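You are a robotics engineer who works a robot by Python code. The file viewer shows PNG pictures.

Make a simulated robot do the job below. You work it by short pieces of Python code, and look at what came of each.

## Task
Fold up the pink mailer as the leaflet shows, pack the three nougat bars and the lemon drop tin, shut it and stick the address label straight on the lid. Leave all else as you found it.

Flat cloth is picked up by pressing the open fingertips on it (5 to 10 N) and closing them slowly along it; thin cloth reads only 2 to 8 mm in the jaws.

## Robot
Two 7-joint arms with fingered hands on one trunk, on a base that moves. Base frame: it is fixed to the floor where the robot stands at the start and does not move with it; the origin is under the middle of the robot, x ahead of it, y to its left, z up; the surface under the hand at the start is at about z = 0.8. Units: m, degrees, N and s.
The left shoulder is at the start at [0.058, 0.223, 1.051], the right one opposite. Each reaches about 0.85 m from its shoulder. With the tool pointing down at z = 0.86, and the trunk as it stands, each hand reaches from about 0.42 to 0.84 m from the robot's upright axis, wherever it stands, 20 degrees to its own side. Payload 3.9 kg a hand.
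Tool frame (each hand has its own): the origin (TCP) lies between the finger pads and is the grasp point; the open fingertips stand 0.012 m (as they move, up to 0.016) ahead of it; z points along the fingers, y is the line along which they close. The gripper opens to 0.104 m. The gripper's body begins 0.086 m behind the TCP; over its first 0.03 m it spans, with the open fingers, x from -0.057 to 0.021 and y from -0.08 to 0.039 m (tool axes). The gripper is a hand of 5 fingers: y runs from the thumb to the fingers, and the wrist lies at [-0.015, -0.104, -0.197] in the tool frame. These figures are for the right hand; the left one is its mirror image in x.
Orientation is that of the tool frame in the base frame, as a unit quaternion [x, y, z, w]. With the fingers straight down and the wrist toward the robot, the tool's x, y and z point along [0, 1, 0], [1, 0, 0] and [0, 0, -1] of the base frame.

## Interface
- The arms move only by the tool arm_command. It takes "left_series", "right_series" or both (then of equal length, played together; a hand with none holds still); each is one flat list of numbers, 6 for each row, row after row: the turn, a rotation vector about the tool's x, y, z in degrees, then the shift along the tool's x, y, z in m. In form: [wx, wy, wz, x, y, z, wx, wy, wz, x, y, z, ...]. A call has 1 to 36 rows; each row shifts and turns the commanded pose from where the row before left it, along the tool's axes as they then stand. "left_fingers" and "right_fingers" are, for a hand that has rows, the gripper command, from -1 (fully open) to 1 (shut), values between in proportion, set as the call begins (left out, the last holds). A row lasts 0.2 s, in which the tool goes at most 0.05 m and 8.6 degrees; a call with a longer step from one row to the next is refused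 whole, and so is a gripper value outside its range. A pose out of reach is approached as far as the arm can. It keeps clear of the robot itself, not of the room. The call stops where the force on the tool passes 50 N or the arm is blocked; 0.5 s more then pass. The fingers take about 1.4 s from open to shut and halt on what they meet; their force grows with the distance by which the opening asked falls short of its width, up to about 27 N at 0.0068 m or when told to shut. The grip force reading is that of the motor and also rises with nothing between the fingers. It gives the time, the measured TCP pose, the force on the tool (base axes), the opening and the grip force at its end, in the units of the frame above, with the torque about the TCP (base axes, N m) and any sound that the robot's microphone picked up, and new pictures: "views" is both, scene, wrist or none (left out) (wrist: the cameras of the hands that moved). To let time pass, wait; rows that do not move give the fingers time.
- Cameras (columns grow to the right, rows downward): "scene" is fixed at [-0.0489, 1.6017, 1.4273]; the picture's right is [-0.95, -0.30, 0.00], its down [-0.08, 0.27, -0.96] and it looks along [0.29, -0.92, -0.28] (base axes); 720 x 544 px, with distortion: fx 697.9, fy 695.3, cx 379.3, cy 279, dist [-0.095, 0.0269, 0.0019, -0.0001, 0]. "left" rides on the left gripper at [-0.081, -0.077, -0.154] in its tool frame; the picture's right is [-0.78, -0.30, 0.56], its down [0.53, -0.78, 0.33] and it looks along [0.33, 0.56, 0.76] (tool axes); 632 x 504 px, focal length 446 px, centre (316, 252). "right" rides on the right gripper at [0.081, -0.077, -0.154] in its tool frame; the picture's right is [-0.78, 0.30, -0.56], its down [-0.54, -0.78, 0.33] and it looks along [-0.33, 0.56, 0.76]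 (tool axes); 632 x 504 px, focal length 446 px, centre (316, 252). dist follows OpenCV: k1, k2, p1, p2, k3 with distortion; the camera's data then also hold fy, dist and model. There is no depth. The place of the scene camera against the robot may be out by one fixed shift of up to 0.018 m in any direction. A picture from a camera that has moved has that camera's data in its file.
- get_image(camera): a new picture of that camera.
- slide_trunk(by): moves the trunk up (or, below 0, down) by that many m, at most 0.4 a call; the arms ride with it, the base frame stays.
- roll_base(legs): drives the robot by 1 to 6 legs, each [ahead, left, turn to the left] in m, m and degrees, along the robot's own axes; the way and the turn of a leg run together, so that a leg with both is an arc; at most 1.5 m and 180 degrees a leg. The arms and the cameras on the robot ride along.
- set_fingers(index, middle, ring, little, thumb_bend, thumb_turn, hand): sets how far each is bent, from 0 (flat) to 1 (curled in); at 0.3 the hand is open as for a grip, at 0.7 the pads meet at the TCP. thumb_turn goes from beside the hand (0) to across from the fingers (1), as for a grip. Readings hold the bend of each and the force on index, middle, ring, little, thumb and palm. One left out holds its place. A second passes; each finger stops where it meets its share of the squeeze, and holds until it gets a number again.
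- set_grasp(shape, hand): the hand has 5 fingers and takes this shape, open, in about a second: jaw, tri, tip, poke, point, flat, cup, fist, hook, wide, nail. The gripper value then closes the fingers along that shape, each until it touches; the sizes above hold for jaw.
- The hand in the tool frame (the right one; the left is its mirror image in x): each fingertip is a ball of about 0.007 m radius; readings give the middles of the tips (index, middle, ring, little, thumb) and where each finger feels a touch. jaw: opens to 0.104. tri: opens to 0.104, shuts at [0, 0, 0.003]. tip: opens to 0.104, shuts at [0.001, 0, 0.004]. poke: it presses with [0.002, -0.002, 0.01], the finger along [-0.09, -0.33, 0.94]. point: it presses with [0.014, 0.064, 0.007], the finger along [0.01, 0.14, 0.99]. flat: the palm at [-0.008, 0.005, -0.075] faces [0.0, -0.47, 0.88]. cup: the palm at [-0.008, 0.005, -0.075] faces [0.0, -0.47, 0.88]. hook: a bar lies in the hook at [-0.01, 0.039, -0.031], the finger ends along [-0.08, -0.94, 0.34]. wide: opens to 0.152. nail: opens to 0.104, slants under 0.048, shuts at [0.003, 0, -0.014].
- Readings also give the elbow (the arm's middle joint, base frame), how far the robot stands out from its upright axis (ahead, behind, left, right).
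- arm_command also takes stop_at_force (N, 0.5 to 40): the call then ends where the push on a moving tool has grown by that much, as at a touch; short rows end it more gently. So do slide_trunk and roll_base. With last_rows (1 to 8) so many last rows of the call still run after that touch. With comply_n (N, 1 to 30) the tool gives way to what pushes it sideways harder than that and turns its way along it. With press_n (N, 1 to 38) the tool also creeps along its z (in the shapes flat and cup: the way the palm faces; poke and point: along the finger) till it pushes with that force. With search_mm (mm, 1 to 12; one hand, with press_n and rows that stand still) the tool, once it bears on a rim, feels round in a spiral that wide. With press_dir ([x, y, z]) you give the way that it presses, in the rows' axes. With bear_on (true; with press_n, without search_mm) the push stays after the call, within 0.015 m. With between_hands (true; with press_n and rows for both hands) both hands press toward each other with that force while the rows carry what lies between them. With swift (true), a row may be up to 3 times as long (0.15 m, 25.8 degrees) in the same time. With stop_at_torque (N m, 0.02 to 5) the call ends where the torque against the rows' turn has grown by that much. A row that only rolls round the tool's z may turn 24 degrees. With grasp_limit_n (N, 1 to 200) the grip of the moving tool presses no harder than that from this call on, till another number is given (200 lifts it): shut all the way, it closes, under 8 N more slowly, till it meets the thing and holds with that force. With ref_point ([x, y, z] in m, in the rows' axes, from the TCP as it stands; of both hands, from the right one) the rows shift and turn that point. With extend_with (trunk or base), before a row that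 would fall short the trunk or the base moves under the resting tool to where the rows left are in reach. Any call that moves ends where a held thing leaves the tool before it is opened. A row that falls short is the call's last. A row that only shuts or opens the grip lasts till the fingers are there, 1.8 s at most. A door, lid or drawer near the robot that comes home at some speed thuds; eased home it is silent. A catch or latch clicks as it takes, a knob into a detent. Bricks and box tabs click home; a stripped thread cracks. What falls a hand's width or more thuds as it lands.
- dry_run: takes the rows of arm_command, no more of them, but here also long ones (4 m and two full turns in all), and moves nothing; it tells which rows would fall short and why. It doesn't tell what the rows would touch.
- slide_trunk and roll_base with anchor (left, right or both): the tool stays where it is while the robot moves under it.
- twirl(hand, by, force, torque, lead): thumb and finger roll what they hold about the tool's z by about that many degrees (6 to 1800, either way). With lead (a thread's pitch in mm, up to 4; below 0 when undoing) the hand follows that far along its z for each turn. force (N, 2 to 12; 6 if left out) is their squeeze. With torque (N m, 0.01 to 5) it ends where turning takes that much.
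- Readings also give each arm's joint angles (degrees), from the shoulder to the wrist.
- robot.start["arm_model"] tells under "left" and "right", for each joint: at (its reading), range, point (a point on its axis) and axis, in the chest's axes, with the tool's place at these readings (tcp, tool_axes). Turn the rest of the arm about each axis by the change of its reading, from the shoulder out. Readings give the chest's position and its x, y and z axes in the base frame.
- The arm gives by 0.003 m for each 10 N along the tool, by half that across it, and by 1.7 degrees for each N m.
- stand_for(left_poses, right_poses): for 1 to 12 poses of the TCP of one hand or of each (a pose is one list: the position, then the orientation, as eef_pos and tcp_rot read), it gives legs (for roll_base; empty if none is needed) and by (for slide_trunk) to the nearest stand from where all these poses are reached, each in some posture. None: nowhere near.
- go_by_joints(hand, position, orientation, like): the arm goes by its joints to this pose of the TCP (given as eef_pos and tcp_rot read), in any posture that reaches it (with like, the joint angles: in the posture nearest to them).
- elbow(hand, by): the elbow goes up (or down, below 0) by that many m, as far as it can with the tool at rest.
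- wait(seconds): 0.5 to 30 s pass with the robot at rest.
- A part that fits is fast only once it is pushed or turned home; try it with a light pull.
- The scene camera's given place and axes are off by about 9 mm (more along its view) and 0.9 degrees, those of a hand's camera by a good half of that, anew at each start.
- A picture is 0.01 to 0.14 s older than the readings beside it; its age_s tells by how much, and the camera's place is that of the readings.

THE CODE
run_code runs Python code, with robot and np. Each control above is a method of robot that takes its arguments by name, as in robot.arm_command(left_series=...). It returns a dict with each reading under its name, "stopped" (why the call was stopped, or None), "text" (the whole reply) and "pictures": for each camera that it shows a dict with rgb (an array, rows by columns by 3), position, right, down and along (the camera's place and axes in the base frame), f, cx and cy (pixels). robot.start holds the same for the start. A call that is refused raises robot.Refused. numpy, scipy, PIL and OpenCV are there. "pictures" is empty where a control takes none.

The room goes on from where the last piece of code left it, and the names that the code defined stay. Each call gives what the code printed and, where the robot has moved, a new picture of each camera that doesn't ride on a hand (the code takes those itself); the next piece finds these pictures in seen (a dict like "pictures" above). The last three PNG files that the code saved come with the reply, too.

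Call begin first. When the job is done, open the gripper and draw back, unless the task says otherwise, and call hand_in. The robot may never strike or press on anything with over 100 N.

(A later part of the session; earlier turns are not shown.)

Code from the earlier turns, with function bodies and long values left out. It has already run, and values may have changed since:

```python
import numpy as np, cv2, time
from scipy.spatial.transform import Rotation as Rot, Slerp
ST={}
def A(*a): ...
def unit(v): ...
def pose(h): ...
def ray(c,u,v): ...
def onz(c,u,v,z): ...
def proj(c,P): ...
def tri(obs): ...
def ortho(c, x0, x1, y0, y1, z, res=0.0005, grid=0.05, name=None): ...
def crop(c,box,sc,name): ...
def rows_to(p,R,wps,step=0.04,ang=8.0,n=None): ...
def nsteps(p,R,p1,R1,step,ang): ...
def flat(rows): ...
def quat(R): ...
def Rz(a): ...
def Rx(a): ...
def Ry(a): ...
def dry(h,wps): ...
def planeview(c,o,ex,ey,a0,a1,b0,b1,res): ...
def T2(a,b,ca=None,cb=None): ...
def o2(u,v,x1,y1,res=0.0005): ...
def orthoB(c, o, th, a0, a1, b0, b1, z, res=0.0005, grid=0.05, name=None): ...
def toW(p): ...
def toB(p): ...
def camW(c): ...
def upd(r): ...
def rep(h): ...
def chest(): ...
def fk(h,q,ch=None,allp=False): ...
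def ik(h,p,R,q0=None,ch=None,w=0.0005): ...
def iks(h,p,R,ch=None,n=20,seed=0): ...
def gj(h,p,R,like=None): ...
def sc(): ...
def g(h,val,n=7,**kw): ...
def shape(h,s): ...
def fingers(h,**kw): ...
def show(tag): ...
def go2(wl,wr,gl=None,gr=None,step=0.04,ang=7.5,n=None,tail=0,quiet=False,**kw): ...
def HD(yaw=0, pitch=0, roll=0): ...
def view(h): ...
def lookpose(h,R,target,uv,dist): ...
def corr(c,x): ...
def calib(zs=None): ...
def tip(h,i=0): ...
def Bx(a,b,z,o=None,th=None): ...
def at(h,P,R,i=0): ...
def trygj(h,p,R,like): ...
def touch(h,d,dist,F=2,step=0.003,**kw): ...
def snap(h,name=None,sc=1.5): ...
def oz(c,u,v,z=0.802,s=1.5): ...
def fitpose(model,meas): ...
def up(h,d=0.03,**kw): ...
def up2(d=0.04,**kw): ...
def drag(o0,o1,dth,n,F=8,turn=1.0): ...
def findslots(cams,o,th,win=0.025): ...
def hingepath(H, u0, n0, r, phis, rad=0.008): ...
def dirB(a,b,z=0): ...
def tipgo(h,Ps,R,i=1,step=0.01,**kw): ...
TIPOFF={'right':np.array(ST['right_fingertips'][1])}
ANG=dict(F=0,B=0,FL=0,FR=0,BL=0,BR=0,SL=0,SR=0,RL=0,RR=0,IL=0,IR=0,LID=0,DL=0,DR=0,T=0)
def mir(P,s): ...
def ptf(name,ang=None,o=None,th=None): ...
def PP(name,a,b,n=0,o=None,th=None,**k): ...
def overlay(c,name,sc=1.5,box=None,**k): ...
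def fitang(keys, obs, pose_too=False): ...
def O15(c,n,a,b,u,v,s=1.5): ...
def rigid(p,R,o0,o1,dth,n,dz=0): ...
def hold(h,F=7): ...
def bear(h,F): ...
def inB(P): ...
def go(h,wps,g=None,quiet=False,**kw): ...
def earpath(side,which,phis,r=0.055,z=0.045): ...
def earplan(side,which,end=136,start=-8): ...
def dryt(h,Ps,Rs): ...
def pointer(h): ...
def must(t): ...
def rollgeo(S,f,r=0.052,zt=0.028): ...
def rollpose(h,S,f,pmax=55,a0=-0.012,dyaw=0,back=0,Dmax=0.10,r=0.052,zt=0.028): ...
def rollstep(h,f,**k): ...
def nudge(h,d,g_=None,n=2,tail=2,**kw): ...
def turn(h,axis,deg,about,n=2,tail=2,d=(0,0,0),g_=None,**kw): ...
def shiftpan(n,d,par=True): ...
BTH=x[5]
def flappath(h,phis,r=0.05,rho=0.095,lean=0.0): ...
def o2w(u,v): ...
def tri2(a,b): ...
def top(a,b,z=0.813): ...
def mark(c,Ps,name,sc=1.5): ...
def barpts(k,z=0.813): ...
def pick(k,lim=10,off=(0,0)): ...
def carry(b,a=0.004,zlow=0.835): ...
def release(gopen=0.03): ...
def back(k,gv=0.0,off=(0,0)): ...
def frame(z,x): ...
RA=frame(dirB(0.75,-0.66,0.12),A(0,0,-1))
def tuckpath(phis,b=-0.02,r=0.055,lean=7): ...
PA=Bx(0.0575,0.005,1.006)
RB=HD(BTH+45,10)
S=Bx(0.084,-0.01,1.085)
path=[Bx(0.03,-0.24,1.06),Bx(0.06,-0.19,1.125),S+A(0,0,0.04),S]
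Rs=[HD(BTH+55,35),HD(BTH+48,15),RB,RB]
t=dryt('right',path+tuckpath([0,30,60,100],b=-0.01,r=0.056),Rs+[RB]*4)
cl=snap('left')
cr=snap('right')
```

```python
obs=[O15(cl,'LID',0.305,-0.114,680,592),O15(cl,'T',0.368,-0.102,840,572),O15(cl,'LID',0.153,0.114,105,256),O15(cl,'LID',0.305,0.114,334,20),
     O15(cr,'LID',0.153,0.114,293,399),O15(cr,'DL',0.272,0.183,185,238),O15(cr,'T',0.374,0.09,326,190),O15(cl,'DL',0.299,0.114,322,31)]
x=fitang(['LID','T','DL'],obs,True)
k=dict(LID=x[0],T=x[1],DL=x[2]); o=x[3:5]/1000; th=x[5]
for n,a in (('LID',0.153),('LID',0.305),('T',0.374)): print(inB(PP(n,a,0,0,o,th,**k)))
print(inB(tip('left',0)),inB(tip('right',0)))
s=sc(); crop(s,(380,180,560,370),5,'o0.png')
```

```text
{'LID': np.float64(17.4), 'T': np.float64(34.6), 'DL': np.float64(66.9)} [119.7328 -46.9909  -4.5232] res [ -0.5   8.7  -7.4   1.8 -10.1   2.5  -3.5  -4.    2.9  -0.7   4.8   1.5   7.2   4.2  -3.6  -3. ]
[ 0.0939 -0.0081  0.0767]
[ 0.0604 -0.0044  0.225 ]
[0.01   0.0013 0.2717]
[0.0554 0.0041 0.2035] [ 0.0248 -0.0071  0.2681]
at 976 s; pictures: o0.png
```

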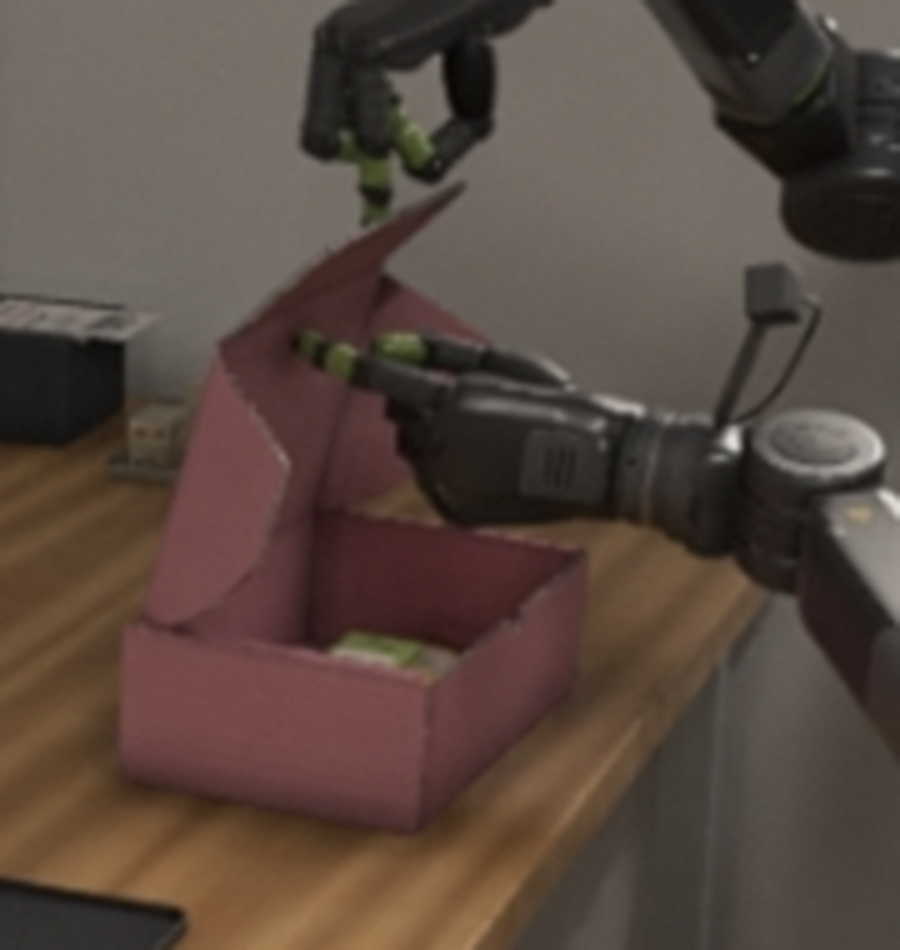

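```python
def arc(psis,r=0.055,H=(0.061,1.025),b=0.0): return hingepath(Bx(H[0],b,H[1]),A(0,0,1),dirB(-1,0,0),r,psis,rad=0.0075)
for ps in (65,76,87):
    tipgo('right',arc([ps]),RB,step=0.004,quiet=True)
    print(ps,ST['right_ft_force'],ST['right_finger forces'],ST['left_ft_force'],ST['left_finger forces'],inB(tip('right',0)))
cr=snap('right','r.png')
s=sc(); crop(s,(380,180,560,370),5,'o0.png')
```

```text
65 [ 2.76 -0.4   3.1 ] [4.6, 0.0, 0.0, 0.0, 0.0, 0.0] [-2.98 -0.33 -1.2 ] [3.1, 0.0, 0.0, 0.1, 0.0, 0.0] [0.0135 0.0001 0.2551]
76 [2.18 0.34 3.1 ] [4.1, 0.0, 0.0, 0.1, 0.0, 0.0] [-2.3   0.75 -0.8 ] [1.8, 0.0, 0.1, 0.0, 0.1, 0.0] [ 0.0089 -0.      0.2445]
87 [2.61 0.99 4.6 ] [4.0, 0.0, 0.0, 0.0, 0.0, 0.0] [-1.16  0.48  1.1 ] [1.6, 0.0, 0.0, 0.1, 0.0, 0.1] [ 0.0045 -0.0009  0.2375]
at 979 s; pictures: scene, r.png, o0.png
```

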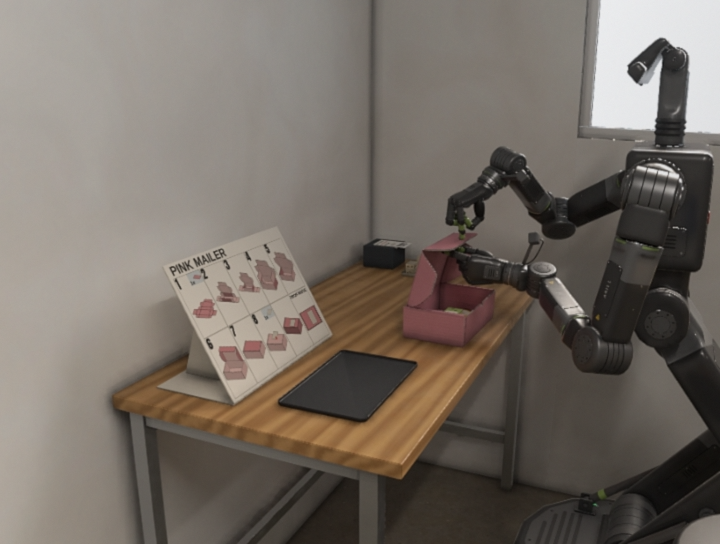

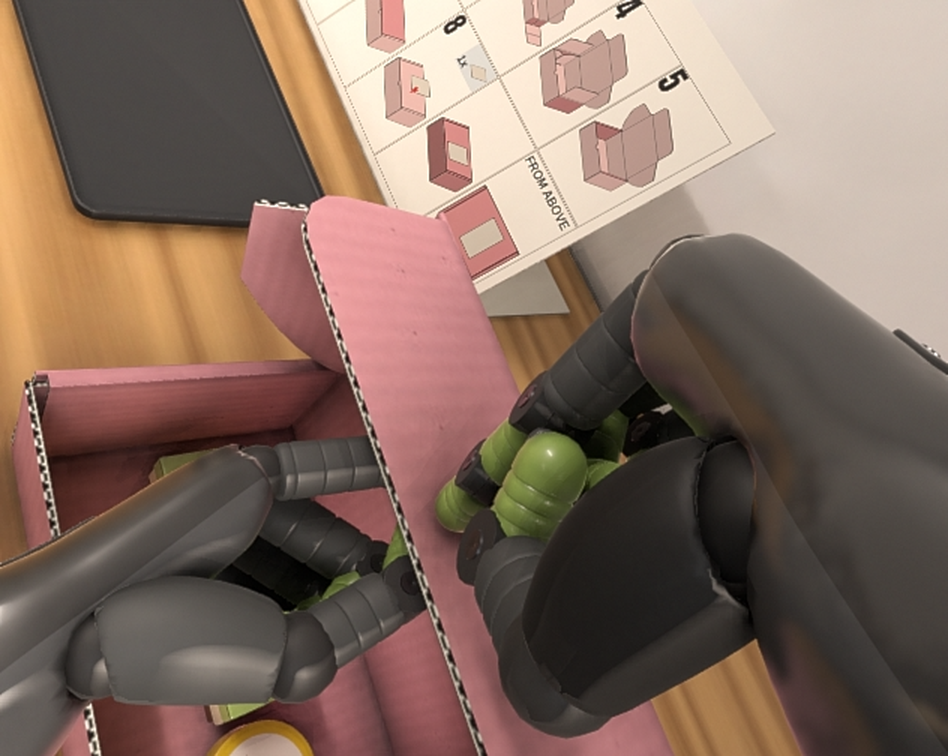

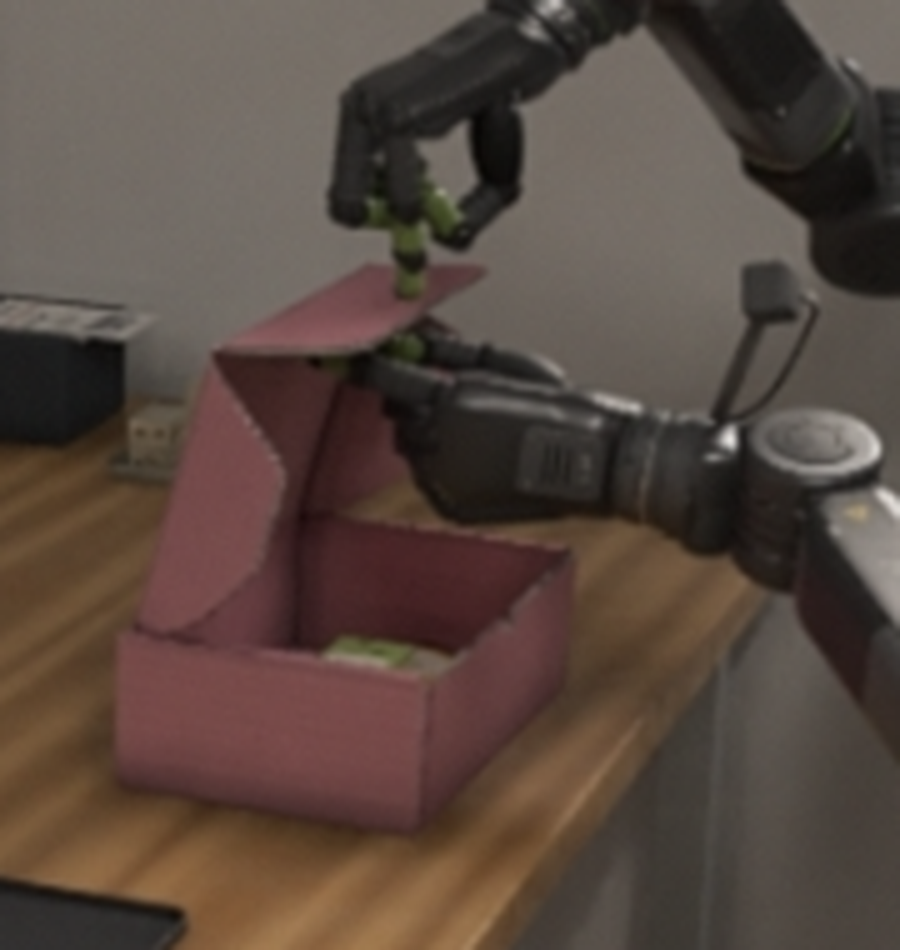

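```python
tipgo('left',Bx(0.0665,0.005,0.977),RA,step=0.004)
for ps in (97,107,114):
    tipgo('right',arc([ps]),RB,step=0.004,quiet=True)
    print(ps,ST['right_ft_force'],ST['right_finger forces'],ST['left_ft_force'],ST['left_finger forces'],inB(tip('right',0)))
cr=snap('right','r.png')
s=sc(); crop(s,(380,180,560,370),5,'o0.png')
```

```text
left p [ 0.1354 -0.0911  0.9632] z [ 0.77 -0.63  0.12] y [ 0.63  0.77 -0.  ] F [-1.9  -0.11  0.2 ] gap 0.0001 ff [1.2, 0.0, 0.0, 0.1, 0.0, 0.1] elb [-0.29  0.17  0.88] stop: None
97 [-1.1  -0.02  4.2 ] [3.7, 0.0, 0.0, 0.1, 0.0, 0.1] [-0.53 -0.66 -0.2 ] [0.0, 0.0, 0.1, 0.0, 0.1, 0.1] [ 0.0085 -0.0011  0.2259]
107 [0.19 0.12 3.3 ] [3.2, 0.1, 0.1, 0.0, 0.0, 0.0] [-0.83  0.21 -1.2 ] [1.1, 0.1, 0.0, 0.1, 0.1, 0.0] [0.0112 0.0008 0.214 ]
114 [0.65 0.47 2.4 ] [2.5, 0.1, 0.0, 0.0, 0.1, 0.0] [0.28 0.23 0.2 ] [0.2, 0.0, 0.1, 0.0, 0.0, 0.0] [ 0.0058 -0.0015  0.21  ]
at 985 s; pictures: scene, r.png, o0.png
```

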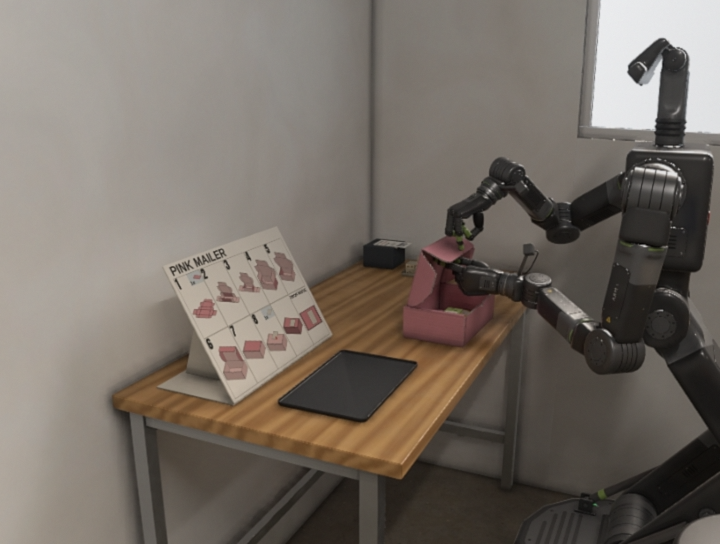

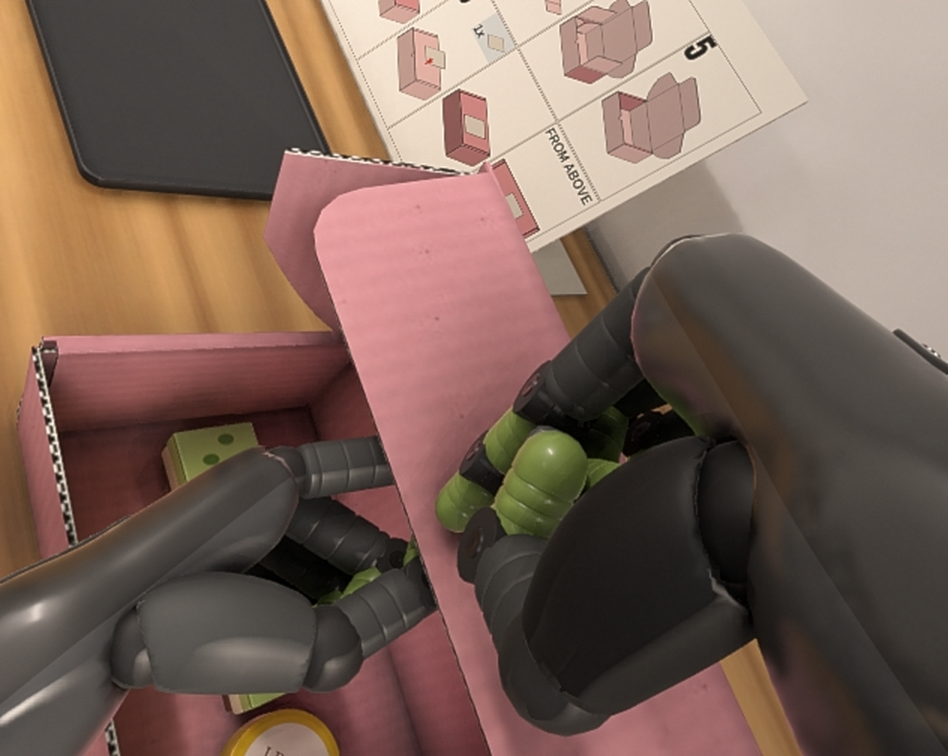

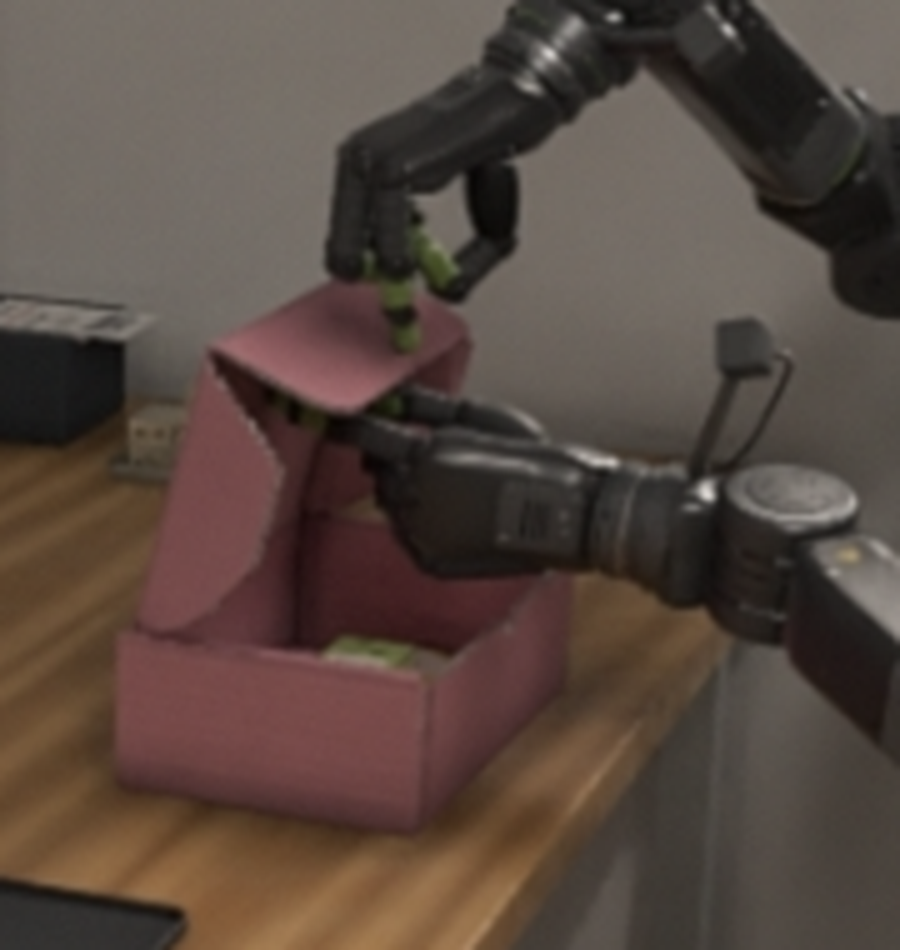

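```python
tipgo('right',arc([100,85,65])+[Bx(0.01,-0.02,1.09)],RB,step=0.006)
tipgo('left',[Bx(0.03,0.02,0.972),Bx(-0.06,0.06,0.975)],RA,step=0.012)
Rr=HD(BTH+66,52); Rl=HD(BTH-66,52)
path=[Bx(-0.02,-0.12,1.10),Bx(-0.03,-0.24,1.02)]
must(dryt('right',path,[HD(BTH+52,25),Rr])); tipgo('right',path,[HD(BTH+52,25),Rr],step=0.03)
shape('right','point'); upd(robot.wait(seconds=1.0)); TIPOFF['right']=np.array(ST['right_fingertips'][0])
path=[Bx(-0.08,0.14,1.0),Bx(-0.05,0.24,1.02)]
Rs=[RA,Rl]
print(dryt('left',path,Rs)); print(ST['left_joint angles'])
```

```text
right p [ 0.1182 -0.0709  1.0911] z [ 0.12  0.13 -0.98] y [0.67 0.72 0.17] F [0.68 0.18 0.7 ] gap 0.0 ff [0.1, 0.0, 0.0, 0.0, 0.0, 0.0] elb [-0.05 -0.39  1.07] stop: None
left p [ 0.1055 -0.0806  0.9588] z [ 0.77 -0.63  0.12] y [ 0.64  0.77 -0.  ] F [-0.71  0.02  1.  ] gap 0.0004 ff [0.0, 0.0, 0.1, 0.0, 0.1, 0.0] elb [-0.35  0.15  0.88] stop: None
   >> left hand out of reach, approached as far as the arm can: row 4 (row 4: joint 7 at its end (1 is at the shoulder); short by 0.01 m and 0.0 degrees)
right p [ 0.0917 -0.2915  1.02  ] z [ 0.29  0.73 -0.61] y [0.24 0.57 0.79] F [-0.35 -0.44  0.8 ] gap 0.0 ff [0.0, 0.0, 0.0, 0.0, 0.1, 0.1] elb [-0.26 -0.48  0.96] stop: None
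left hand would fall short: row 1, 2 (row 1: joint 7 at its end (1 is at the shoulder); short by 0.059 m and 0.0 degrees; another posture of the arm reaches the last pose; with extend_with the robot looks for a place from which the rows are in reach)
[-5.3, -1.9, -38.9, 104.9, -89.1, -35.0, 172.4]
at 995 s; pictures: scene
```

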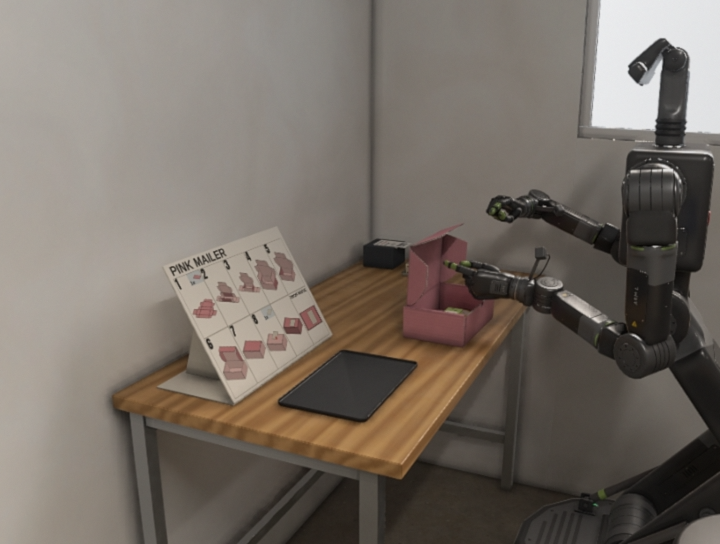

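```python
from scipy.spatial.transform import Slerp
def slerp(R0,R1,t): return Slerp([0,1],Rot.from_matrix([R0,R1]))(t).as_matrix()
p,R=pose('left'); print(inB(tip('left',0)))
R2=HD(-25,15)
path=[Bx(0.0,0.025,0.972),Bx(-0.03,0.04,0.97),Bx(-0.04,0.09,0.96),Bx(-0.05,0.2,0.97),Bx(-0.03,0.24,1.02)]
Rs=[slerp(R,R2,0.25),slerp(R,R2,0.6),R2,HD(-45,25),Rl]
print(dryt('left',path,Rs))
q=ST['left_joint angles']
for P_,R_ in zip(path,Rs):
    q,e,a,pts=ik('left',P_-R_@TIPOFF['left'],R_,q); print(q.round(0),round(e,4),pts[3],inB(P_-R_@TIPOFF['left']))
```

```text
[0.038  0.0168 0.1727]
left hand would fall short: row 4 (row 4: the arm can't take that pose from this posture; short by 0.007 m and 1.0 degrees; another posture of the arm reaches the last pose; with extend_with the robot looks for a place from which the rows are in reach)
[ -2.  20. -47. 120. -61. -39. 138.] 0.0 [-0.3351  0.2685  0.8962] [-0.0487 -0.0042  0.1414]
[ 11.  43. -53. 137. -22. -51.  95.] 0.0 [-0.2768  0.3821  0.9644] [-0.0835  0.0453  0.1342]
[ 48.  61. -71. 143.  19. -64.  61.] 0.0009 [-0.1971  0.4475  1.0947] [-0.0877  0.1299  0.1434]
[ 52.  91. -80. 127. 114.  -7. -44.] 0.0 [-0.3185  0.4983  1.2028] [-0.0787  0.2511  0.1431]
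[   2.   67.  -16.   95.  163.  -54. -104.] 0.0 [-0.3101  0.4709  1.079 ] [-0.0331  0.2813  0.1701]
at 995 s; pictures: scene
```

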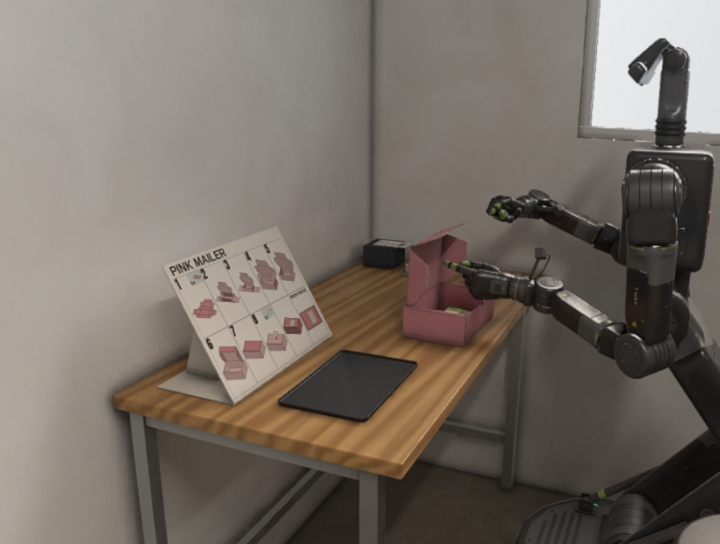

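```python
ok=False
for R2 in (HD(-45,15),HD(-55,20),HD(-35,5),HD(-60,10)):
    path=[Bx(0.005,0.025,0.965),Bx(-0.015,0.03,0.955),Bx(-0.025,0.06,0.94),Bx(-0.025,0.2,0.95),Bx(-0.01,0.24,1.02)]
    Rs=[slerp(R,R2,0.25),slerp(R,R2,0.6),R2,HD(-60,30),Rl]
    t=dryt('left',path,Rs); print(t)
    if t.startswith('every'): ok=True; break
if ok:
    tipgo('left',path[:3],Rs[:3],step=0.02,ang=5); print(ST['left_joint angles'])
    t=dryt('left',path[3:],Rs[3:]); print(t); must(t)
    tipgo('left',path[3:],Rs[3:],step=0.025,ang=5,tail=2); print(ST['left_joint angles'])
    cl=snap('left'); overlay(cl,'l.png',T=68); cr=snap('right'); overlay(cr,'r.png',T=68)
```

```text
every row is in reach
left p [0.0484 0.0638 0.9244] z [ 0.18 -0.19 -0.97] y [ 0.69 -0.68  0.26] F [0.63 0.67 0.  ] gap 0.0004 ff [0.0, 0.0, 0.1, 0.1, 0.0, 0.0] elb [-0.16  0.45  1.17] stop: None
[77.7, 62.2, -101.6, 130.1, 31.4, -33.3, 50.0]
every row is in reach
left p [0.0856 0.2318 0.9711] z [ 0.35 -0.71 -0.61] y [ 0.26 -0.55  0.79] F [0.65 0.47 0.3 ] gap 0.0004 ff [0.0, 0.0, 0.0, 0.0, 0.0, 0.0] elb [-0.23  0.49  1.19] stop: None
[88.9, 76.0, -124.6, 91.9, 25.5, 56.8, 45.0]
at 1004 s; pictures: scene, l.png, r.png
```

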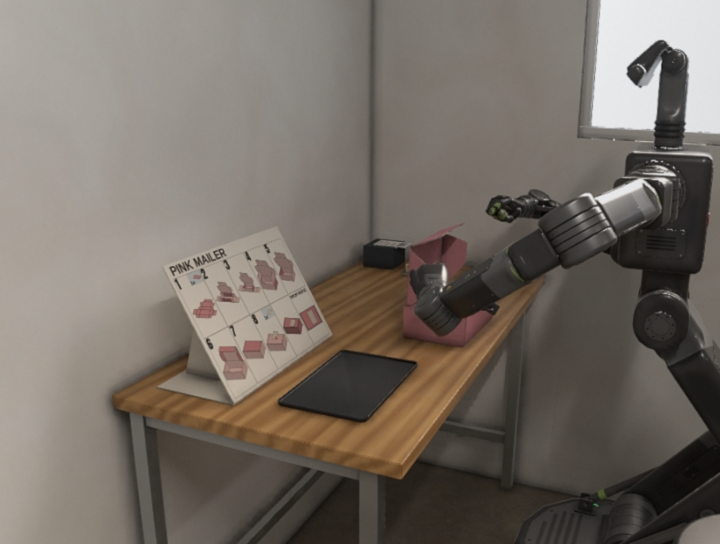

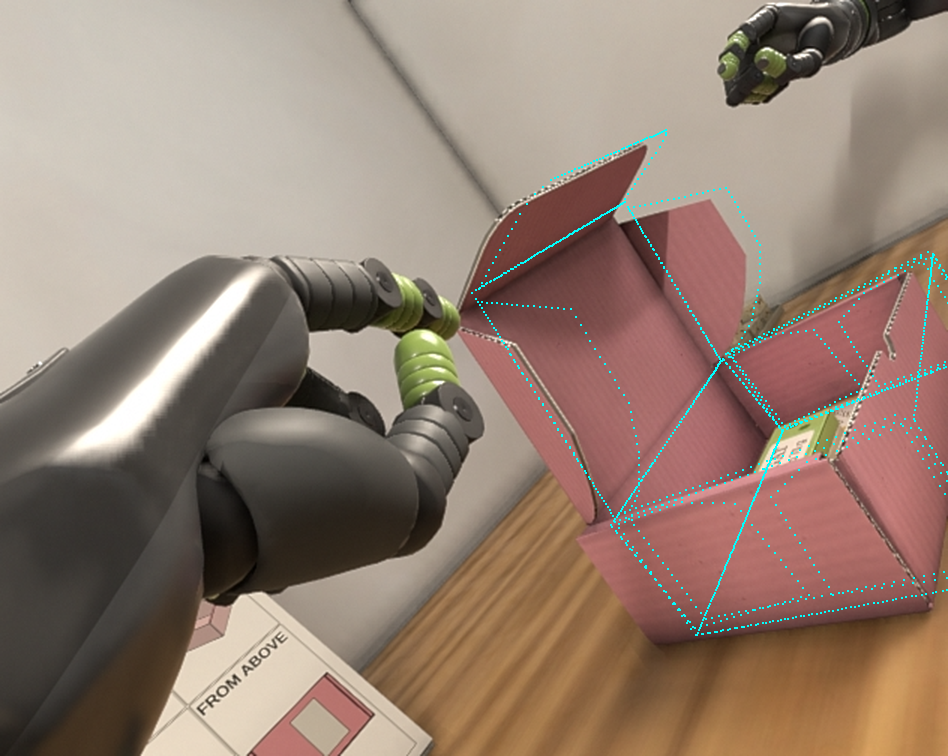

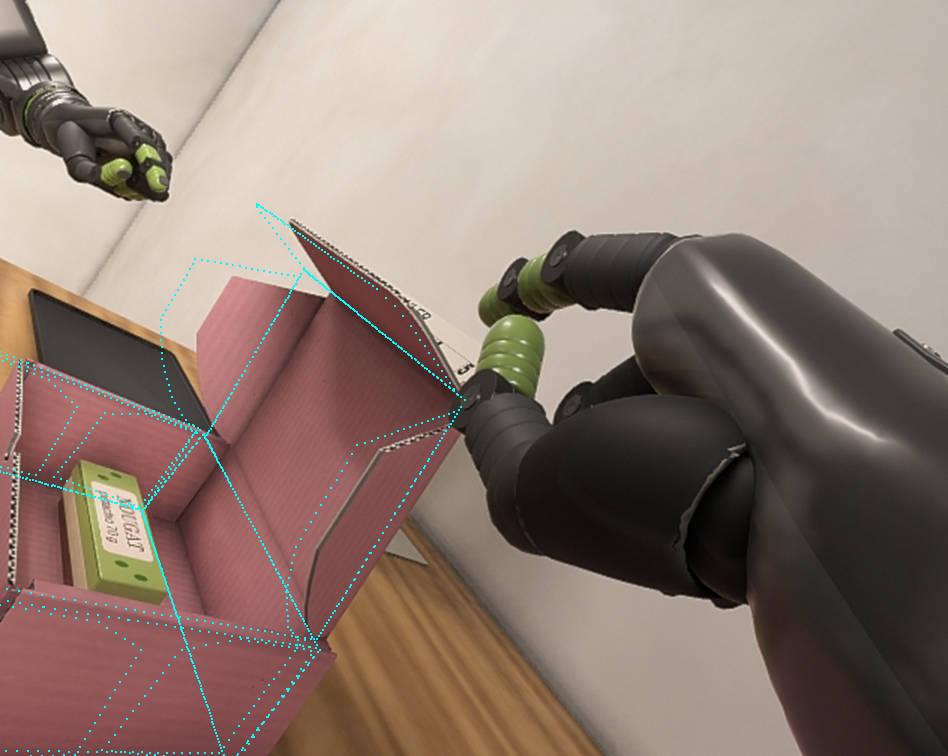

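```python
obs=[O15(cl,'SL',-0.077,0.122,930,607),O15(cl,'SL',0.077,0.122,658,645),O15(cl,'SL',0.077,0.201,578,540),O15(cl,'SL',-0.077,0.201,832,461),O15(cl,'F',-0.153,-0.12,909,272),
 O15(cl,'LID',0.305,-0.114,614,213),O15(cl,'DR',0.272,-0.183,710,199),O15(cl,'DR',0.22,-0.183,745,255),O15(cl,'DL',0.272,0.183,515,344),O15(cl,'LID',0.305,0.114,459,314),O15(cl,'T',0.372,-0.097,645,146),
 O15(cr,'SR',0.077,-0.201,336,655),O15(cr,'DR',0.272,-0.183,381,451),O15(cr,'DR',0.22,-0.183,316,552),O15(cr,'DL',0.272,0.183,232,276),O15(cr,'LID',0.305,0.114,331,293),O15(cr,'T',0.372,0.097,291,221),O15(cr,'F',-0.153,0.12,21,362),O15(cr,'SR',-0.077,-0.201,19,591)]
ANG.update(T=68)
x=fitang(['B','LID','T','DL','DR'],obs,True)
ANG.update(B=x[0],LID=x[1],T=x[2],DL=x[3],DR=x[4]); BO=x[5:7]/1000; BTH=x[7]
overlay(cl,'l.png'); overlay(cr,'r.png')
p,R=pose('left'); p2=A(0.05,0.38,1.03)
must(dry('left',[(p2,R)])); go('left',(p2,R),step=0.03)
q,e,a,pts=ik('left',p2,R,[20,40,0,90,110,-80,-80]); print(q,e,pts[3])
trygj('left',p2,R,like=q)
```

```text
{'B': np.float64(86.8), 'LID': np.float64(6.9), 'T': np.float64(65.4), 'DL': np.float64(63.6), 'DR': np.float64(65.5)} [129.2321 -44.1082  -1.8273] res [  2.7  -1.3  -2.2  -2.7  -0.1  -4.5  -1.8  -4.2   0.6  -2.2  -0.6  -1.2   1.4  -1.6   0.7  -1.2   0.7   1.2 -10.2   1.    0.9  -2.6   0.2  -1.5  -1.8   1.3
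   1.1  -0.2  -0.8   0.7   0.8  -3.5  -0.5   0.5   0.9  -1.2   2.8  -1.6]
left p [0.0494 0.3811 1.0294] z [ 0.35 -0.71 -0.61] y [ 0.26 -0.55  0.79] F [ 0.64 -0.33  0.2 ] gap 0.0004 ff [0.0, 0.0, 0.0, 0.0, 0.1, 0.0] elb [-0.29  0.5   1.2 ] stop: None
[  9.6262  48.7082  25.906   74.2421 128.9338 -94.5596 -74.9861] 2.0073608878033925e-07 [-0.2814  0.4243  1.0035]
left p [0.0499 0.3813 1.0295] z [ 0.35 -0.71 -0.61] y [ 0.26 -0.56  0.79] F [ 0.41 -0.06  0.6 ] gap 0.0004 ff [0.0, 0.0, 0.0, 0.1, 0.0, 0.1] elb [-0.29  0.43  1.02] stop: None
[6.7, 52.3, 22.4, 74.1, 134.4, -91.5, -78.4]
at 1011 s; pictures: scene, l.png, r.png
```

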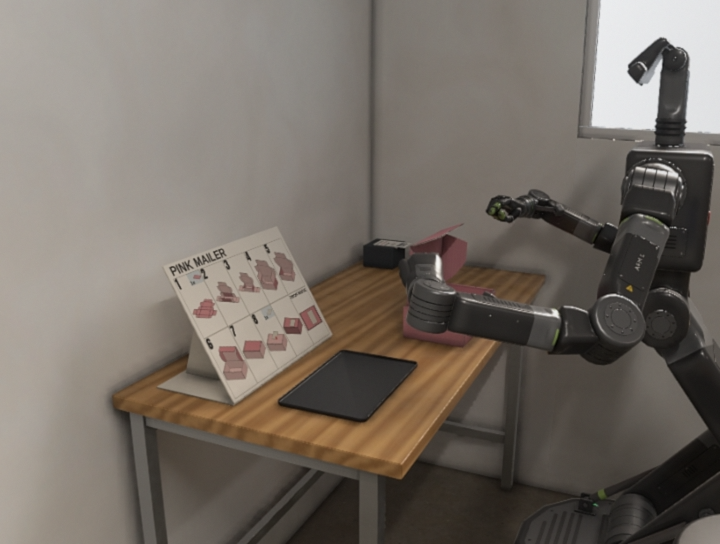

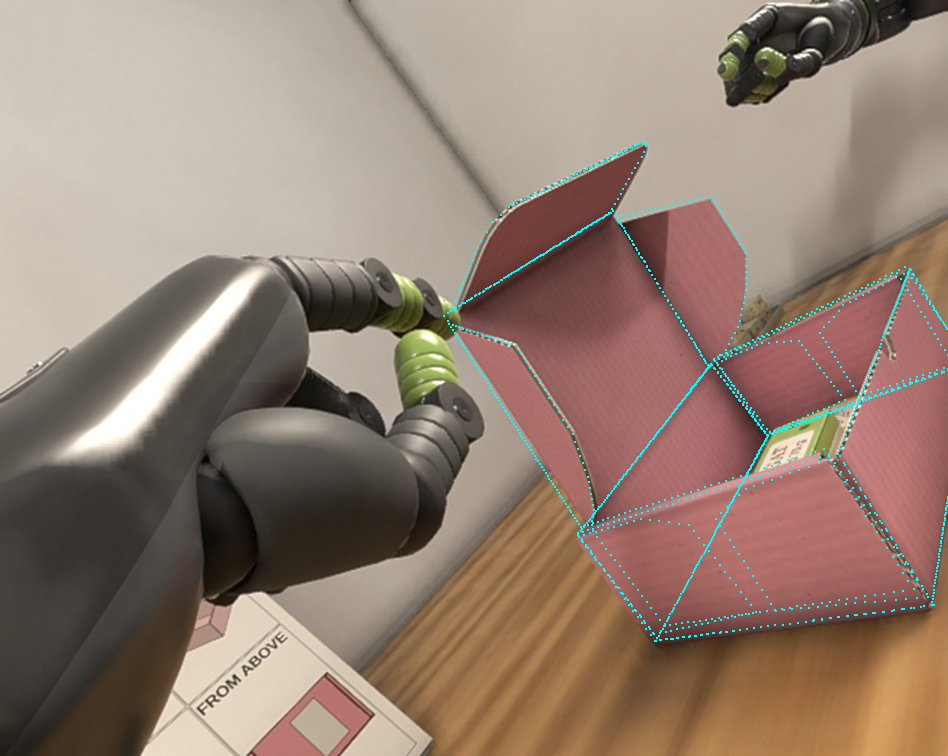

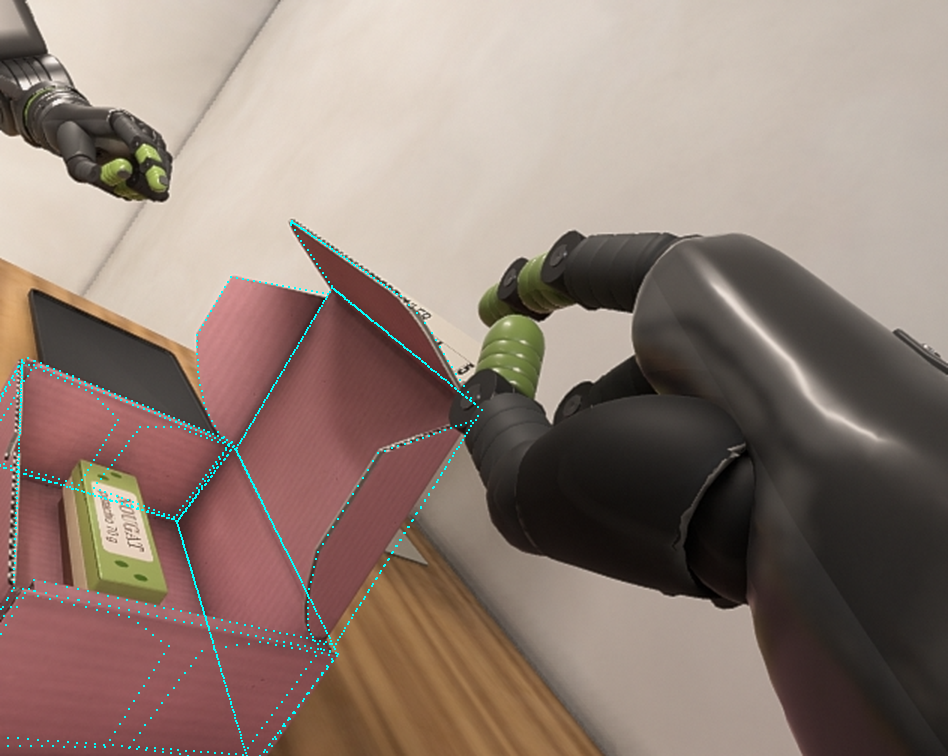

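```python
def lidpt(lam,b,rho=0.115,r=0.035,ha=0.080):
    l=np.radians(lam); return Bx(ha-rho*np.sin(l)-r*np.cos(l),b,0.877+rho*np.cos(l)-r*np.sin(l))
Rr=HD(BTH+70,50); Rl=HD(BTH-70,50)
def two(Pl,Pr,**kw): return go2([(P-Rl@TIPOFF['left'],Rl) for P in Pl],[(P-Rr@TIPOFF['right'],Rr) for P in Pr],**kw)
for h,s,R in (('left',1,Rl),('right',-1,Rr)):
    t=dryt(h,[lidpt(4,s*0.2),lidpt(4,s*0.1145)]+[lidpt(l,s*0.1145) for l in (20,40,55,65)],R); print(t); must(t)
two([lidpt(4,0.2),lidpt(4,0.15)],[lidpt(4,-0.2),lidpt(4,-0.15)],step=0.02,tail=2)
for b in (0.135,0.125,0.116):
    two([lidpt(4,b)],[lidpt(4,-b)],step=0.004,quiet=True)
    print(b,ST['left_ft_force'],ST['left_finger forces'][0],ST['right_ft_force'],ST['right_finger forces'][0],inB(tip('left',0)),inB(tip('right',0)))
cl=snap('left'); overlay(cl,'l.png',DL=98,DR=98); cr=snap('right'); overlay(cr,'r.png',DL=98,DR=98)
```

```text
every row is in reach
every row is in reach
left p [0.1713 0.1458 0.9451] z [ 0.24 -0.73 -0.64] y [ 0.2  -0.61  0.77] F [-0.21  0.08  0.2 ] gap 0.0004 ff [0.0, 0.0, 0.0, 0.1, 0.0, 0.0] elb [-0.18  0.33  0.96] stop: None
right p [ 0.1594 -0.2388  0.944 ] z [ 0.29  0.71 -0.64] y [0.24 0.6  0.77] F [-0.67  0.63 -0.7 ] gap 0.096 ff [0.0, 0.0, 0.0, 0.0, 0.0, 0.0] elb [-0.21 -0.44  0.95] stop: None
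0.135 [-0.54  1.25 -0.5 ] 0.7 [0.19 0.12 0.6 ] 0.7 [0.038  0.1353 0.1876] [ 0.0369 -0.1351  0.1882]
0.125 [0.63 1.58 0.8 ] 1.3 [-0.88 -0.2  -0.4 ] 1.4 [0.0372 0.1248 0.188 ] [ 0.0377 -0.1258  0.1885]
0.116 [0.33 2.45 0.6 ] 1.9 [-0.32 -1.65  0.1 ] 1.9 [0.0385 0.1178 0.1878] [ 0.0383 -0.1169  0.1904]
at 1019 s; pictures: scene, l.png, r.png
```

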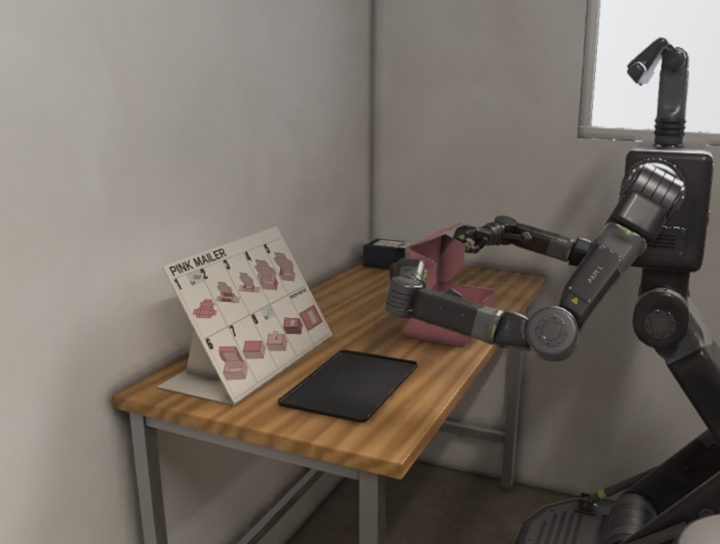

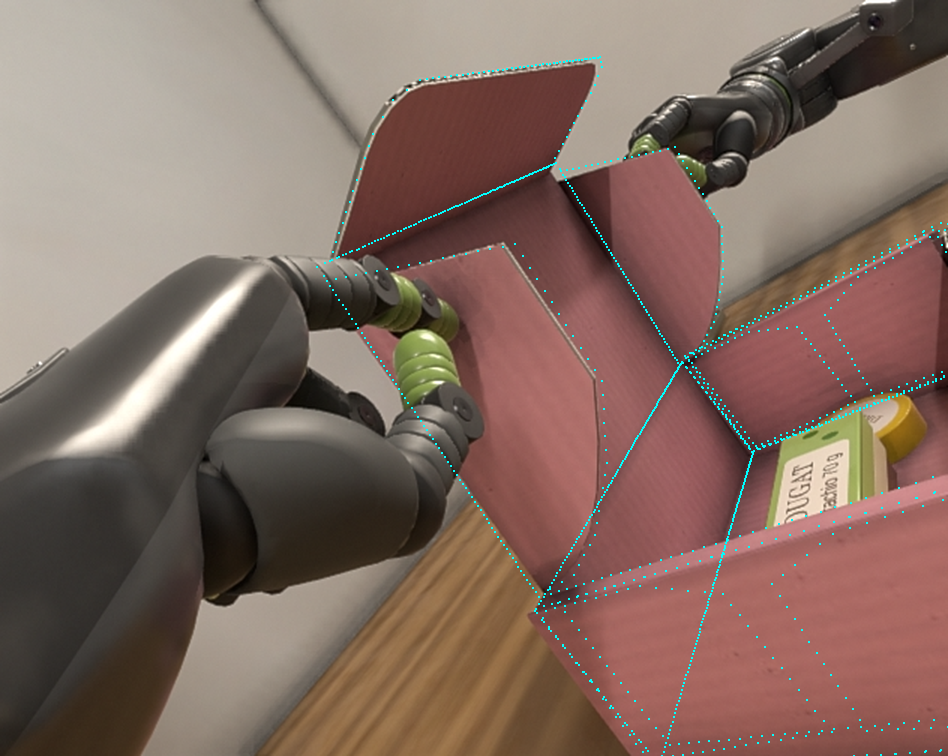

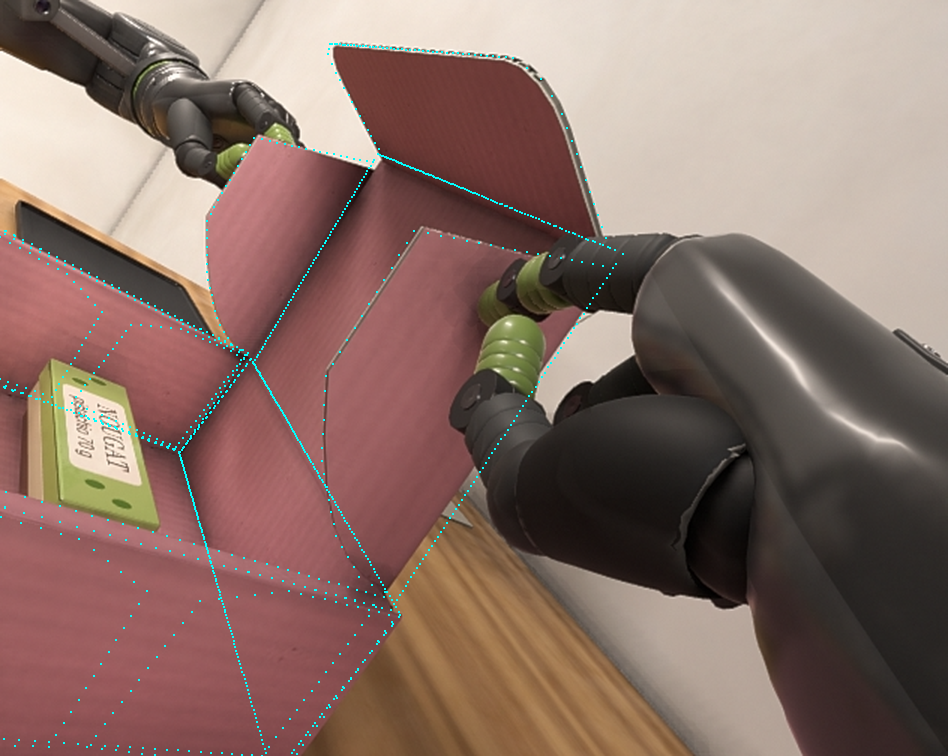

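```python
for lam,b in ((4,0.1138),(12,0.1138),(20,0.1138),(28,0.1138)):
    two([lidpt(lam,b-0.0005)],[lidpt(lam,-b)],step=0.004,quiet=True)
    print(lam,ST['left_ft_force'],ST['left_finger forces'][0],ST['right_ft_force'],ST['right_finger forces'][0],inB(tip('left',0)),inB(tip('right',0)))
k=dict(DL=98,DR=98,B=88,LID=30)
cl=snap('left'); overlay(cl,'l.png',**k); cr=snap('right'); overlay(cr,'r.png',**k)
```

```text
4 [-0.37  1.57 -0.9 ] 2.0 [ 0.17 -2.5  -0.3 ] 2.1 [0.0351 0.1141 0.1886] [ 0.039  -0.1121  0.1899]
12 [-0.12  2.    1.3 ] 1.4 [-0.33 -0.64  0.3 ] 1.0 [0.0223 0.1138 0.1819] [ 0.0234 -0.1161  0.1826]
20 [-0.05  0.5  -0.4 ] 0.9 [-0.13 -1.52 -0.3 ] 0.8 [0.0085 0.1145 0.1704] [ 0.0104 -0.1127  0.1725]
28 [-0.22  0.18  0.6 ] 0.0 [-0.21  0.08 -0.5 ] 0.0 [-0.0069  0.1131  0.1633] [-0.006  -0.1131  0.1609]
at 1025 s; pictures: scene, l.png, r.png
```

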